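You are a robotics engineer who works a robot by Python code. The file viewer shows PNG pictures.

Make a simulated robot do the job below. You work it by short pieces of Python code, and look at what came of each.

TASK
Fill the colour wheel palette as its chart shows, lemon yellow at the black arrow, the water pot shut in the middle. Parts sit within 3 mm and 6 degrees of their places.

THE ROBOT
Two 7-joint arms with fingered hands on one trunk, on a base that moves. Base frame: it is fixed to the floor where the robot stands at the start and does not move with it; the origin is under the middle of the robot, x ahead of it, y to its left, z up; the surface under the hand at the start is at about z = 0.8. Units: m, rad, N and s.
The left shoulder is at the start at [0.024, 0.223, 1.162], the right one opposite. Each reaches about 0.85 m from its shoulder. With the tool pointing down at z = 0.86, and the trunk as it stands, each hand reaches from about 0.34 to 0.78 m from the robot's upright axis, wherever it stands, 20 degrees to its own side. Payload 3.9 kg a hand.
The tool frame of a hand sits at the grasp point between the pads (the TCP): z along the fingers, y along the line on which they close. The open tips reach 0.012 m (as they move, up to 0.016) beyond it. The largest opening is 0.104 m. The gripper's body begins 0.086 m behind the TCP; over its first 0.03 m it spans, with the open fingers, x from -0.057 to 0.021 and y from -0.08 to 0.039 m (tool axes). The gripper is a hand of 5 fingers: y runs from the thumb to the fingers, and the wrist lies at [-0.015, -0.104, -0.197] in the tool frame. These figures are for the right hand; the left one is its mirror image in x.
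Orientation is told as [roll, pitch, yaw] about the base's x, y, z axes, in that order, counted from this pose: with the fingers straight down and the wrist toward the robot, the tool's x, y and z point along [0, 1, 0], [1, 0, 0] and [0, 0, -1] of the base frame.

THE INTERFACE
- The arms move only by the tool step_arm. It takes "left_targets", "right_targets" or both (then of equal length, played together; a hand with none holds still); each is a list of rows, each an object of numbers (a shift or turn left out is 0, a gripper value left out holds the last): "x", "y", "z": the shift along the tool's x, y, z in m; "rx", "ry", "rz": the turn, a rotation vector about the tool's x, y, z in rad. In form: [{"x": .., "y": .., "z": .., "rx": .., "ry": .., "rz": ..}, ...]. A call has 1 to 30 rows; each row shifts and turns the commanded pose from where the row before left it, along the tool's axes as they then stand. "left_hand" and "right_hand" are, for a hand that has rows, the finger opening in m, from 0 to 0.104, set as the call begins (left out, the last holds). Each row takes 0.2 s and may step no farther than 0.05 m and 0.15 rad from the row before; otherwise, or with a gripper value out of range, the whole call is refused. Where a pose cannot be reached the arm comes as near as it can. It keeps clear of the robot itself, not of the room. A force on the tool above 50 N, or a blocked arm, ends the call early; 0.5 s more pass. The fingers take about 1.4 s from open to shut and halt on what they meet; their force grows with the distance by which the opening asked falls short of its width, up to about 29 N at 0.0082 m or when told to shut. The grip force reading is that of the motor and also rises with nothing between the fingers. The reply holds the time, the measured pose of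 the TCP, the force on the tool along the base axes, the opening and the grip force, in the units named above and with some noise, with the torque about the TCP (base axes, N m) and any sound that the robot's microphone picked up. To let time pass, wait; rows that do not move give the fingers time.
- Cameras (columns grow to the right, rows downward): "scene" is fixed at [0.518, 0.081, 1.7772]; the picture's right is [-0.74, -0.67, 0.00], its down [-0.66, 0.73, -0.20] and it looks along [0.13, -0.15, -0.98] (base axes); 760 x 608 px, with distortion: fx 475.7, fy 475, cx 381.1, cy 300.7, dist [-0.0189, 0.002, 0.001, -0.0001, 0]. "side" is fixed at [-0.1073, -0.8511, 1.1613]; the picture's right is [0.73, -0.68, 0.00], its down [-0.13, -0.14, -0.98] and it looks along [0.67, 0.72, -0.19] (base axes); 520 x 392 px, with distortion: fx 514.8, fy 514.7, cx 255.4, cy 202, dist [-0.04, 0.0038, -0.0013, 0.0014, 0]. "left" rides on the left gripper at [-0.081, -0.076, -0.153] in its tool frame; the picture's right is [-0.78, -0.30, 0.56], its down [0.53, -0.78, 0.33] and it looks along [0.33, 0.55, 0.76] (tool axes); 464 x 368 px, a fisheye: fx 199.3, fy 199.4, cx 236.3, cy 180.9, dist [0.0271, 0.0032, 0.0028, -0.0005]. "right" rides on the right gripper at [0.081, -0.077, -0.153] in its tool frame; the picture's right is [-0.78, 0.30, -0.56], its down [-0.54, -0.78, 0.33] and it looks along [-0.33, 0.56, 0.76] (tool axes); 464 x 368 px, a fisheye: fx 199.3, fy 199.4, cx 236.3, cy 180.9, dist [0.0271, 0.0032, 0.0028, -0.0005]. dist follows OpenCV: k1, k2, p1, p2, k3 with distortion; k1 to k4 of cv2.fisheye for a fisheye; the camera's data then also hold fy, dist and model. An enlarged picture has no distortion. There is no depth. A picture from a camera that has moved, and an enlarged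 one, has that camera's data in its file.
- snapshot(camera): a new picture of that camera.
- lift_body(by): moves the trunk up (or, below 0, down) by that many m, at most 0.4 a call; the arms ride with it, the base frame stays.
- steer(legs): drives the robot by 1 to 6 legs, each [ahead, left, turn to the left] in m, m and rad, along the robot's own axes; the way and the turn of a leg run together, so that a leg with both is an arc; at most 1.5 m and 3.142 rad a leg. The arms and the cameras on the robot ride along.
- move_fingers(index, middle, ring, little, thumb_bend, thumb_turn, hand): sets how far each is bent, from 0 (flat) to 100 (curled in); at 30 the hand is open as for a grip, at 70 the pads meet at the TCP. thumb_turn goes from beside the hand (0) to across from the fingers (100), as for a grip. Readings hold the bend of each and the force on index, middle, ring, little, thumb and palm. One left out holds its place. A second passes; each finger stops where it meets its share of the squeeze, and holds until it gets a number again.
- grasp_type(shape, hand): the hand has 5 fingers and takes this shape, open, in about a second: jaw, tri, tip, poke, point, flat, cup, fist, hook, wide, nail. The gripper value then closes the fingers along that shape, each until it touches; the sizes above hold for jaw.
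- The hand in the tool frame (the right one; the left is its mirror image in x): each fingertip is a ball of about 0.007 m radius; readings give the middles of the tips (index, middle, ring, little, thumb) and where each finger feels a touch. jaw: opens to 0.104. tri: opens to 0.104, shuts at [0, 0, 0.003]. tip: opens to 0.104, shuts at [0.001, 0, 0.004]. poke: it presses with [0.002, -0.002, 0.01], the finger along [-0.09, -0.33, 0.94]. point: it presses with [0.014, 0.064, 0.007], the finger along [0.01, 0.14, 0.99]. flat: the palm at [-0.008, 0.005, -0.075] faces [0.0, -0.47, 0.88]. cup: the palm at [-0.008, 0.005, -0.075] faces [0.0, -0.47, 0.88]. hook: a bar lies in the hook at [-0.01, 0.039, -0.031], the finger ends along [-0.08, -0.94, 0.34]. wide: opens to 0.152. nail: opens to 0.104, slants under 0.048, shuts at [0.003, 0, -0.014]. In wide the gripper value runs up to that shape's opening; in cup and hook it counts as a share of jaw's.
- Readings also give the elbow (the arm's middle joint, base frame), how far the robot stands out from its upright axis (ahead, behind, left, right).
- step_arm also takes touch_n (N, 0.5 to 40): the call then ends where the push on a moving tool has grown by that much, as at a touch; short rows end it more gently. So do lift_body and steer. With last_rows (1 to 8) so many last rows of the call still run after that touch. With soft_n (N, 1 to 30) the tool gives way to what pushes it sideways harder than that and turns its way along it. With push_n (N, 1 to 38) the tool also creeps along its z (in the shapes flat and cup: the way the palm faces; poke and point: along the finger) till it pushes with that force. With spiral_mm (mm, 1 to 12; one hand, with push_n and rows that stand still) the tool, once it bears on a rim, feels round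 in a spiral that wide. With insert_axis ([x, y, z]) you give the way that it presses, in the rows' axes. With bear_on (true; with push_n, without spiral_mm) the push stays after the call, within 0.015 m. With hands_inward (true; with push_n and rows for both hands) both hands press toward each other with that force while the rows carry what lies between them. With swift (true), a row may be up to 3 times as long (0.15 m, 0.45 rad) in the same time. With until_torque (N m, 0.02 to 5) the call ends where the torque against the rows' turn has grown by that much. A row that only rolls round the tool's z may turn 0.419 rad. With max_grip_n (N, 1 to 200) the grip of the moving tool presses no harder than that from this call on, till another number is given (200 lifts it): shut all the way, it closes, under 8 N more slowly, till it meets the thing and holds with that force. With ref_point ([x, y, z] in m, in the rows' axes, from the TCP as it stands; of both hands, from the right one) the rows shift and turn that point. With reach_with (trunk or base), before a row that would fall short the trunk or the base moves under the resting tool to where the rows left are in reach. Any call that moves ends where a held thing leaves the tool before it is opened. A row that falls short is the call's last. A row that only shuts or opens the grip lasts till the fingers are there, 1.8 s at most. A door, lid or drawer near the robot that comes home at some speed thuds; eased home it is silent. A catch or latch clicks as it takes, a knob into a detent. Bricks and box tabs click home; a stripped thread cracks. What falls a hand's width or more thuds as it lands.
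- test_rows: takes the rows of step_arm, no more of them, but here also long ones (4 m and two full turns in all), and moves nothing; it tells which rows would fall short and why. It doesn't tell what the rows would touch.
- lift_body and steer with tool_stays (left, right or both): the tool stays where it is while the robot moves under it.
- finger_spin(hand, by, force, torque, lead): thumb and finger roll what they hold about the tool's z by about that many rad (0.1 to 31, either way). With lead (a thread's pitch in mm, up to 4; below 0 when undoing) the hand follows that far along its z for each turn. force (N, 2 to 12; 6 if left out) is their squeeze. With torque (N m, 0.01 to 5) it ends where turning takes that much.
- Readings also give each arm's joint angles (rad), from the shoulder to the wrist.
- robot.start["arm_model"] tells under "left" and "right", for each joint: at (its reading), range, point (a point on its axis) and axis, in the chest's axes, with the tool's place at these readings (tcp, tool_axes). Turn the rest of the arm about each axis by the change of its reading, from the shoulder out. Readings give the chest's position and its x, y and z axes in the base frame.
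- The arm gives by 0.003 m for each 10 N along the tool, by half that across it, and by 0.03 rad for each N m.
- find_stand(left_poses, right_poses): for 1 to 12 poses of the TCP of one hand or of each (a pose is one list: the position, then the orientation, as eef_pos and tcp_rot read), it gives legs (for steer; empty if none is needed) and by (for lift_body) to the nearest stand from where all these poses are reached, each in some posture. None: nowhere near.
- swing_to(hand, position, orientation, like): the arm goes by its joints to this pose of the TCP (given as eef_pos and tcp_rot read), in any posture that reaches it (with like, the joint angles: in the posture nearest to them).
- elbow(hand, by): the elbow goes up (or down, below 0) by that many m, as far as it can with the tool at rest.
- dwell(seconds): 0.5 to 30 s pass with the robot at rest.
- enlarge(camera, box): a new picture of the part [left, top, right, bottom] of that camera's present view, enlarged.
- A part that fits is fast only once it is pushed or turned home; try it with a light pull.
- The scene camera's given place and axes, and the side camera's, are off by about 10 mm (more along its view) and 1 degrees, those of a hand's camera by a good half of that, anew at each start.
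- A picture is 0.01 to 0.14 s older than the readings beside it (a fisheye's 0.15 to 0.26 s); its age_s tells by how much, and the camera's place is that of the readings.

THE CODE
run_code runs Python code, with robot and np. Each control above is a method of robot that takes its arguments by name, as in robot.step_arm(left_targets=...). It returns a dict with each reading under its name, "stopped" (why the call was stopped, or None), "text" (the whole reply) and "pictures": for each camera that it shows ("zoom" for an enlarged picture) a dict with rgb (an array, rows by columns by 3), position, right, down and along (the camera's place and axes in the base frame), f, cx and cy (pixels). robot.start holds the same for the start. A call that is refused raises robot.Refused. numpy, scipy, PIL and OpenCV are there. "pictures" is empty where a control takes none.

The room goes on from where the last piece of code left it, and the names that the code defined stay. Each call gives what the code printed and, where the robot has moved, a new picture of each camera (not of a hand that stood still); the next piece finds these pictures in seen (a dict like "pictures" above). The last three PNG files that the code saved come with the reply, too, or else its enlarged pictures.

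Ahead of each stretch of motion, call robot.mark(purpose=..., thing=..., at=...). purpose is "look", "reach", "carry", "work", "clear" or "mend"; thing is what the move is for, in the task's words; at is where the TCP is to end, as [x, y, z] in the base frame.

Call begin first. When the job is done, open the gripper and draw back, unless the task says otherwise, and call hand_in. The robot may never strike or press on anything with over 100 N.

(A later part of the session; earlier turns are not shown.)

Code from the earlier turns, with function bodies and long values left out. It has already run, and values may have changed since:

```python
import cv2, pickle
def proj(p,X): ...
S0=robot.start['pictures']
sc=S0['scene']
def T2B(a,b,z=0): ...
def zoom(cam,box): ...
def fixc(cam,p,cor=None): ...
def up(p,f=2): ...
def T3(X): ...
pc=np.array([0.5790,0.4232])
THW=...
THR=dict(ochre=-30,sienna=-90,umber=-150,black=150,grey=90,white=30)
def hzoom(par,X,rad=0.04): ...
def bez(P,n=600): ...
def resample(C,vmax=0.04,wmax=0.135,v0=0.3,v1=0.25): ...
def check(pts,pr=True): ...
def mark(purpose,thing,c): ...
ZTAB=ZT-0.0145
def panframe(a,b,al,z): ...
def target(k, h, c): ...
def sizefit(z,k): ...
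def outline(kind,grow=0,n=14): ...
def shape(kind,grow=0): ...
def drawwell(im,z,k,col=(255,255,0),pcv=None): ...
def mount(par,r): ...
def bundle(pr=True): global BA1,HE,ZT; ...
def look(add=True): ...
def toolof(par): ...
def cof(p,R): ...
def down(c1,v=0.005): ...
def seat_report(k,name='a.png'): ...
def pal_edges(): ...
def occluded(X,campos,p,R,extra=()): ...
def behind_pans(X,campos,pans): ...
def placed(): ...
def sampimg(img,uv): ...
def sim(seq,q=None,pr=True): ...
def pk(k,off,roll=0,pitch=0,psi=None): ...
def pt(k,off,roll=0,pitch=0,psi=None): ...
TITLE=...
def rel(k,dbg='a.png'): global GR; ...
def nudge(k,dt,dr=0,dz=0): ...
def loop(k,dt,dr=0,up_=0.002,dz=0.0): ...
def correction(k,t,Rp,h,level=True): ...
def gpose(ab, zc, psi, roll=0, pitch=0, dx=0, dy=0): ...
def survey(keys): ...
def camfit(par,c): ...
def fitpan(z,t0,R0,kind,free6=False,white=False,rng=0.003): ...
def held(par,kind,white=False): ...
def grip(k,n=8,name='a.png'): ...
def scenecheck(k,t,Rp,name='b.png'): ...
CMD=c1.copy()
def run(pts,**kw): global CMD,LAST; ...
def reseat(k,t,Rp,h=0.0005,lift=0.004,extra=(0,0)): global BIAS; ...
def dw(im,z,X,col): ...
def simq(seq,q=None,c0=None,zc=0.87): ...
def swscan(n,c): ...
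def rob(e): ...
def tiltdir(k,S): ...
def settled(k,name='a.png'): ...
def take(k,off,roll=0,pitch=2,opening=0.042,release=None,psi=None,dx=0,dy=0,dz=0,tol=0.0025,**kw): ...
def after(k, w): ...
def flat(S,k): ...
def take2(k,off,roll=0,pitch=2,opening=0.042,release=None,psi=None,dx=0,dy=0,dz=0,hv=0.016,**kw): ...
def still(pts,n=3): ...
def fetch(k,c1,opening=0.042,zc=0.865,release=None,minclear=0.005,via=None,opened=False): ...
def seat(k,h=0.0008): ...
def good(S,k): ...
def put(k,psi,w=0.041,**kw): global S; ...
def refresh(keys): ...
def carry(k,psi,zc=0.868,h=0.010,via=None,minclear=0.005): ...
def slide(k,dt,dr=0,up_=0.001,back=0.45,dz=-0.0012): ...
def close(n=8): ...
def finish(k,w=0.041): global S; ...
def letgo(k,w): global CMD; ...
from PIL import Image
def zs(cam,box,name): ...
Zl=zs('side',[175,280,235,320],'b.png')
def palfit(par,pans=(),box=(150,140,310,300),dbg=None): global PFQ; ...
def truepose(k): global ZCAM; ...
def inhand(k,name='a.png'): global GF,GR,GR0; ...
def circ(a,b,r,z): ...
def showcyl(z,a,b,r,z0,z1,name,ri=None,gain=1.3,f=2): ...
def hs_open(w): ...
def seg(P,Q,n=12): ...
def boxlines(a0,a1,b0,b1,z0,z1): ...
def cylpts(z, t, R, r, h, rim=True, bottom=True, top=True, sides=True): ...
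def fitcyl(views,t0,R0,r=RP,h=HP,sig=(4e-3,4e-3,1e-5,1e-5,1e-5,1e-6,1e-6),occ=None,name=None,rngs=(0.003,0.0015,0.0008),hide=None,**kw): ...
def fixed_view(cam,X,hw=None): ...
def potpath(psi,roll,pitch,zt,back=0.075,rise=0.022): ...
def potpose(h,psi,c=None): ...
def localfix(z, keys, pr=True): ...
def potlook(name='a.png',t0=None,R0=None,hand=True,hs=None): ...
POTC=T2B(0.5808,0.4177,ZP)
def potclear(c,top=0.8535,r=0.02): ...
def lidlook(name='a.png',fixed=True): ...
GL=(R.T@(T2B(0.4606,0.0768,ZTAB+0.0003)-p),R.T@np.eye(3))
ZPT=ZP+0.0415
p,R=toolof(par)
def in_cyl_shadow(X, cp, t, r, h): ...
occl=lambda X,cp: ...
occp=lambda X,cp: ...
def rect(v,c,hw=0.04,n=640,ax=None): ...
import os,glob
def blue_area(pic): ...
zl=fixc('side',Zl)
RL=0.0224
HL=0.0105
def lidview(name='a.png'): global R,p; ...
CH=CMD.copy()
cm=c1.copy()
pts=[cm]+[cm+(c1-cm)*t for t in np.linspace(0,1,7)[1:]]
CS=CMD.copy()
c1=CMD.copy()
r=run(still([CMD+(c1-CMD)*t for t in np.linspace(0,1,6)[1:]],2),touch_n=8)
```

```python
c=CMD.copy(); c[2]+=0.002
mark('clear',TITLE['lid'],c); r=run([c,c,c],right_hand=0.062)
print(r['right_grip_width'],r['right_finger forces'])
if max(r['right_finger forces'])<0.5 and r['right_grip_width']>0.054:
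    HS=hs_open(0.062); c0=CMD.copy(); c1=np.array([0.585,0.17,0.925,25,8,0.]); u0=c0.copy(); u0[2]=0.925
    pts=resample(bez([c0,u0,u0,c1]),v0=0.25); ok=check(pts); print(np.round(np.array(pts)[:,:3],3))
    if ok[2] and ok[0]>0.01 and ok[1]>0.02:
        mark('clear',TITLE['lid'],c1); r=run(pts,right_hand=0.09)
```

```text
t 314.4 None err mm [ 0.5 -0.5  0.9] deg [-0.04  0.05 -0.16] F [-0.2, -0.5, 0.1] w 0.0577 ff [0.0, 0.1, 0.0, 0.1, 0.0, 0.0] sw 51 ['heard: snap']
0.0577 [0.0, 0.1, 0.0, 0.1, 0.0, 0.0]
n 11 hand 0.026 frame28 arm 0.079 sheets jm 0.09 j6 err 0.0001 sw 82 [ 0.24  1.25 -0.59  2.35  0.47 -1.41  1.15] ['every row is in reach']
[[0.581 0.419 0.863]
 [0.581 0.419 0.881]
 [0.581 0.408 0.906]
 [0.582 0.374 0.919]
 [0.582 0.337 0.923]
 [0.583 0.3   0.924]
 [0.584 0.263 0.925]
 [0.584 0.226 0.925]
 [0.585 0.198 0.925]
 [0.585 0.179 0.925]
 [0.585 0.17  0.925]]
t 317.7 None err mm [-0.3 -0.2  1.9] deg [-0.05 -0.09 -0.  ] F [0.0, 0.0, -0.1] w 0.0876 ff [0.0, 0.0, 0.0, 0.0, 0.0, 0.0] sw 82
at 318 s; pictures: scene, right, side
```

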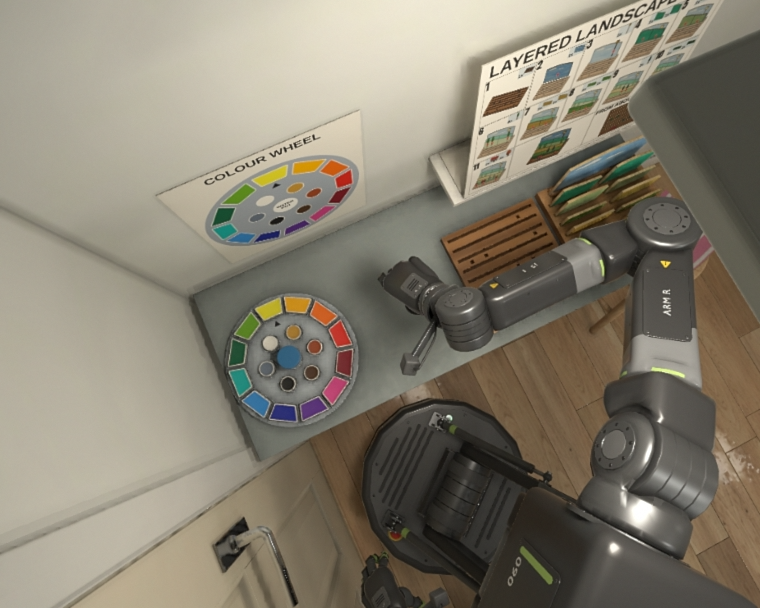

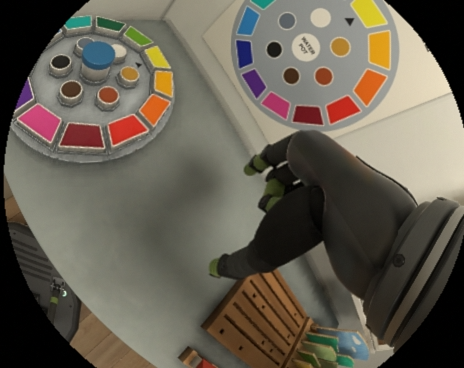

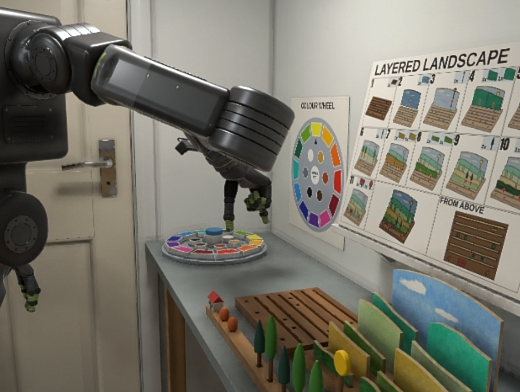

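```python
X=np.r_[POTC[:2],ZPT]; vs=fixed_view('scene',X); vd=fixed_view('side',X); par=look(); zh=hzoom(par,X,0.06); x,sd=camfit(par,X); zh['position']=zh['position']-x[:3]
t,Rl,r_,h_=fitcyl([vs,vd],np.r_[POTC[:2],0.8457],np.eye(3),RL,HL,sig=(2e-3,2e-3,2e-3,0.05,0.05,3e-4,3e-4),rim=False,name='a.png'); print('lid vs palette middle',np.round((T3(t)-[pc[0],pc[1],ZPT])*1e3,1))
Image.fromarray(np.clip(rect(vd,X-[0,0,0.008],0.045,900)*1.3,0,255).astype(np.uint8)).save('b.png')
survey(list(THW)+list(THR))
zp=zoom('scene',[212,285,372,430]); Image.fromarray(up(zp,1.5)).save('c.png')
```

```text
world seen off by mm [ 0.68 -0.12  0.19] sd z 0.31 deg [ 0.06  0.03 -0.01] ['orange', 'red', 'dred', 'pink', 'ochre', 'sienna'] rms 0.08
cyl [0.5793 0.4166 0.8459] lean deg [-0.2 -0.5] r 22.25 h 10.17 n 110 / 122 sd [0.05 0.04 0.1 ] [0.3 0.2]
lid vs palette middle [-1.1 -1.2 -6.9]
lemon in well: radial, tangential mm [-0.1, -0.61] deg 0.37 n 56
yorange in well: radial, tangential mm [0.47, 0.3] deg 0.12 n 56
orange in well: radial, tangential mm [-0.07, 0.34] deg 0.25 n 56
red in well: radial, tangential mm [-0.33, 0.22] deg 0.14 n 56
dred in well: radial, tangential mm [0.38, 0.27] deg 0.66 n 56
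pink in well: radial, tangential mm [0.02, 0.53] deg 0.37 n 56
purple in well: radial, tangential mm [0.3, 0.45] deg -0.26 n 56
dblue in well: radial, tangential mm [-0.17, 0.26] deg -0.31 n 56
lblue in well: radial, tangential mm [-0.18, 0.05] deg -0.42 n 56
turq in well: radial, tangential mm [-0.89, -0.15] deg 0.08 n 48
dgreen in well: radial, tangential mm [-0.87, -0.19] deg 0.1 n 56
lgreen in well: radial, tangential mm [-0.83, -0.32] deg 0.21 n 56
ochre in well: radial, tangential mm [-0.06, 0.38] deg -0.0 n 55
sienna in well: radial, tangential mm [0.18, -0.53] deg -0.0 n 42
umber hidden 38
black hidden 31
grey in well: radial, tangential mm [-0.37, -0.44] deg 0.0 n 56
white in well: radial, tangential mm [-0.55, -0.08] deg 0.0 n 50
at 318 s; pictures: a.png, b.png, c.png
```

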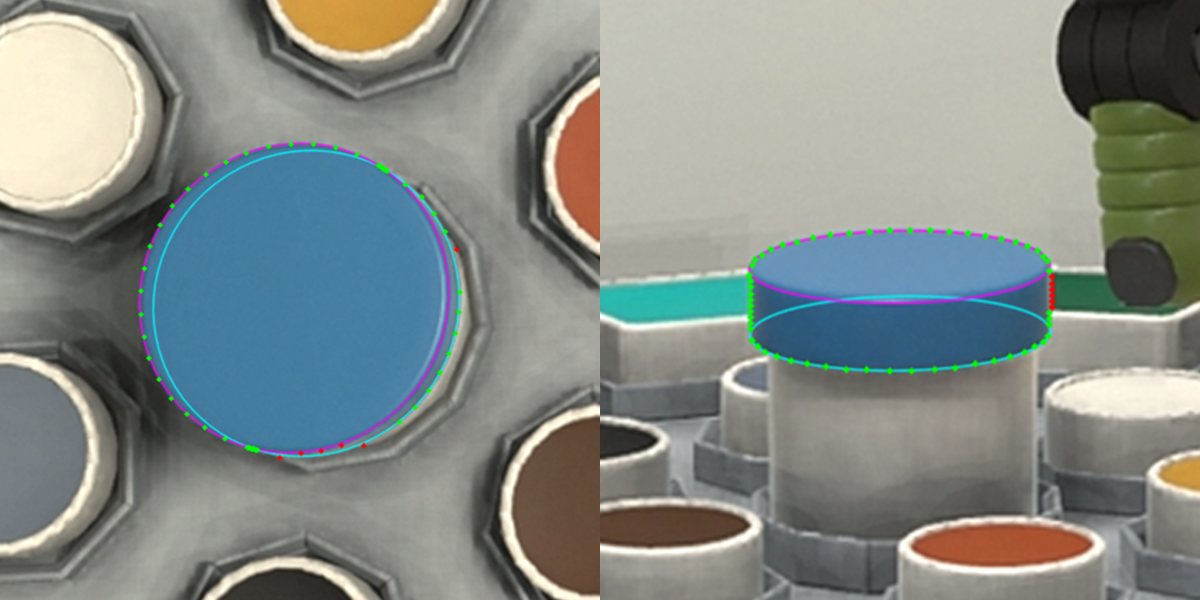

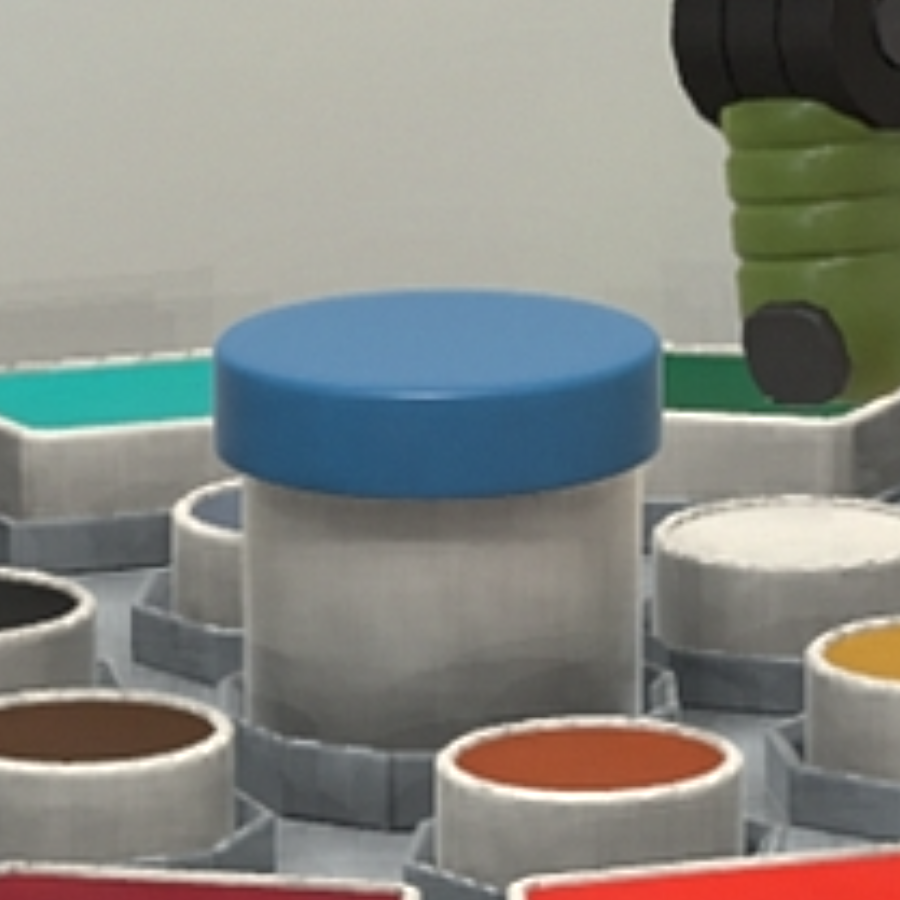

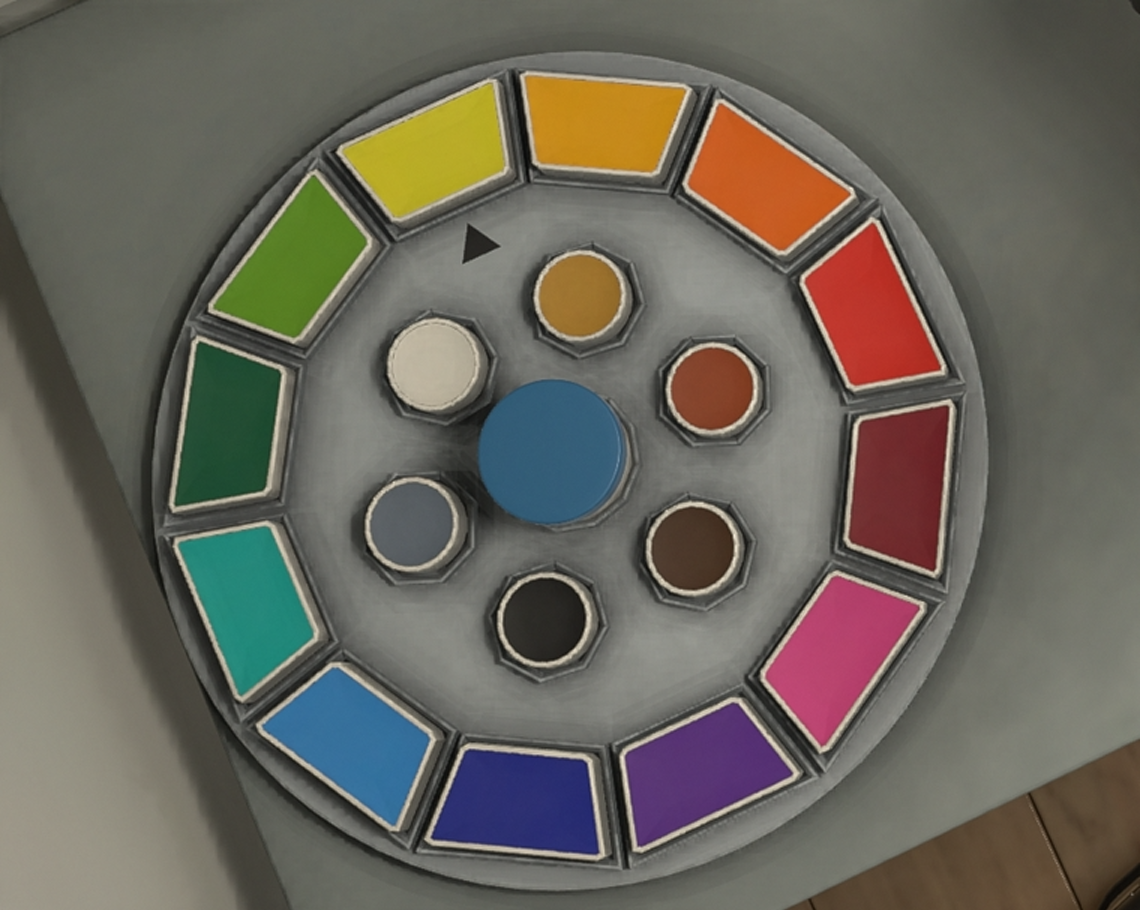

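```python
zc_=zoom('side',[275,85,365,260]); Image.fromarray(up(zc_,2)).save('a.png')
now=robot.snapshot(camera='scene')['pictures']['scene']['rgb']; Image.fromarray(np.hstack([S0['scene']['rgb'],now]).astype(np.uint8)).save('b.png')
nows=robot.snapshot(camera='side')['pictures']['side']['rgb']; Image.fromarray(np.hstack([S0['side']['rgb'],nows]).astype(np.uint8)).save('c.png')
```

```text
at 318 s; pictures: a.png, b.png, c.png
```

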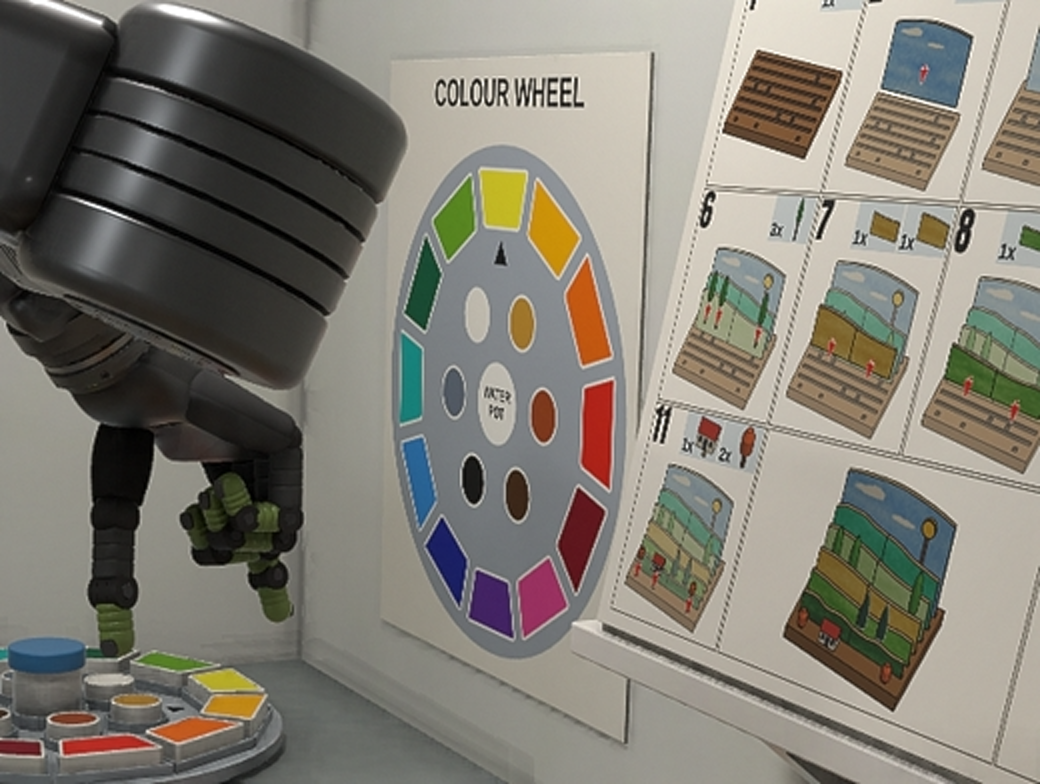

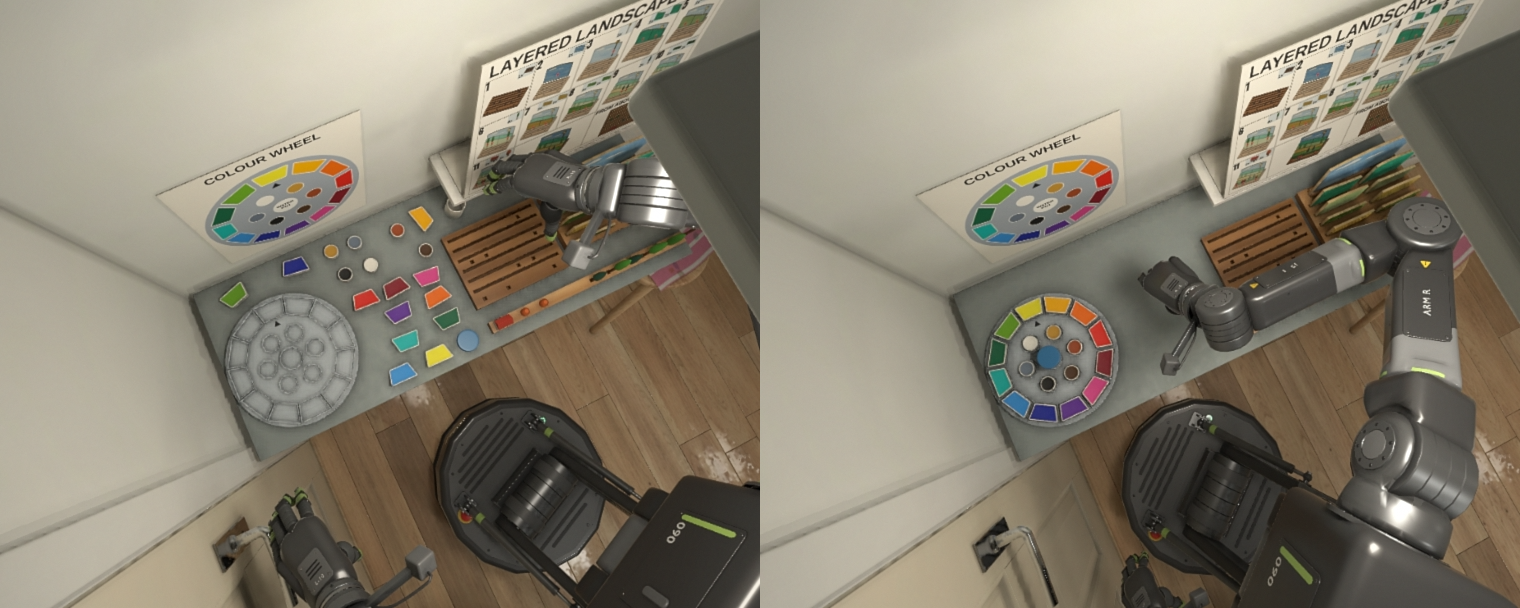

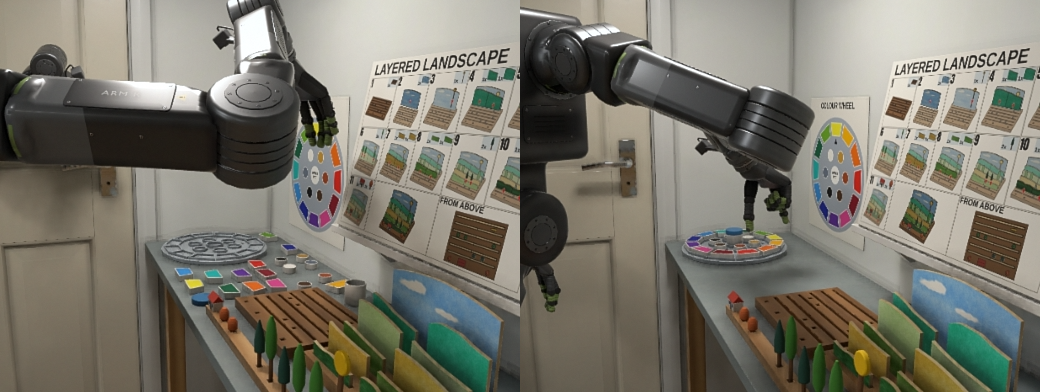

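Request:
hand_in()

```text
Handed in.
```

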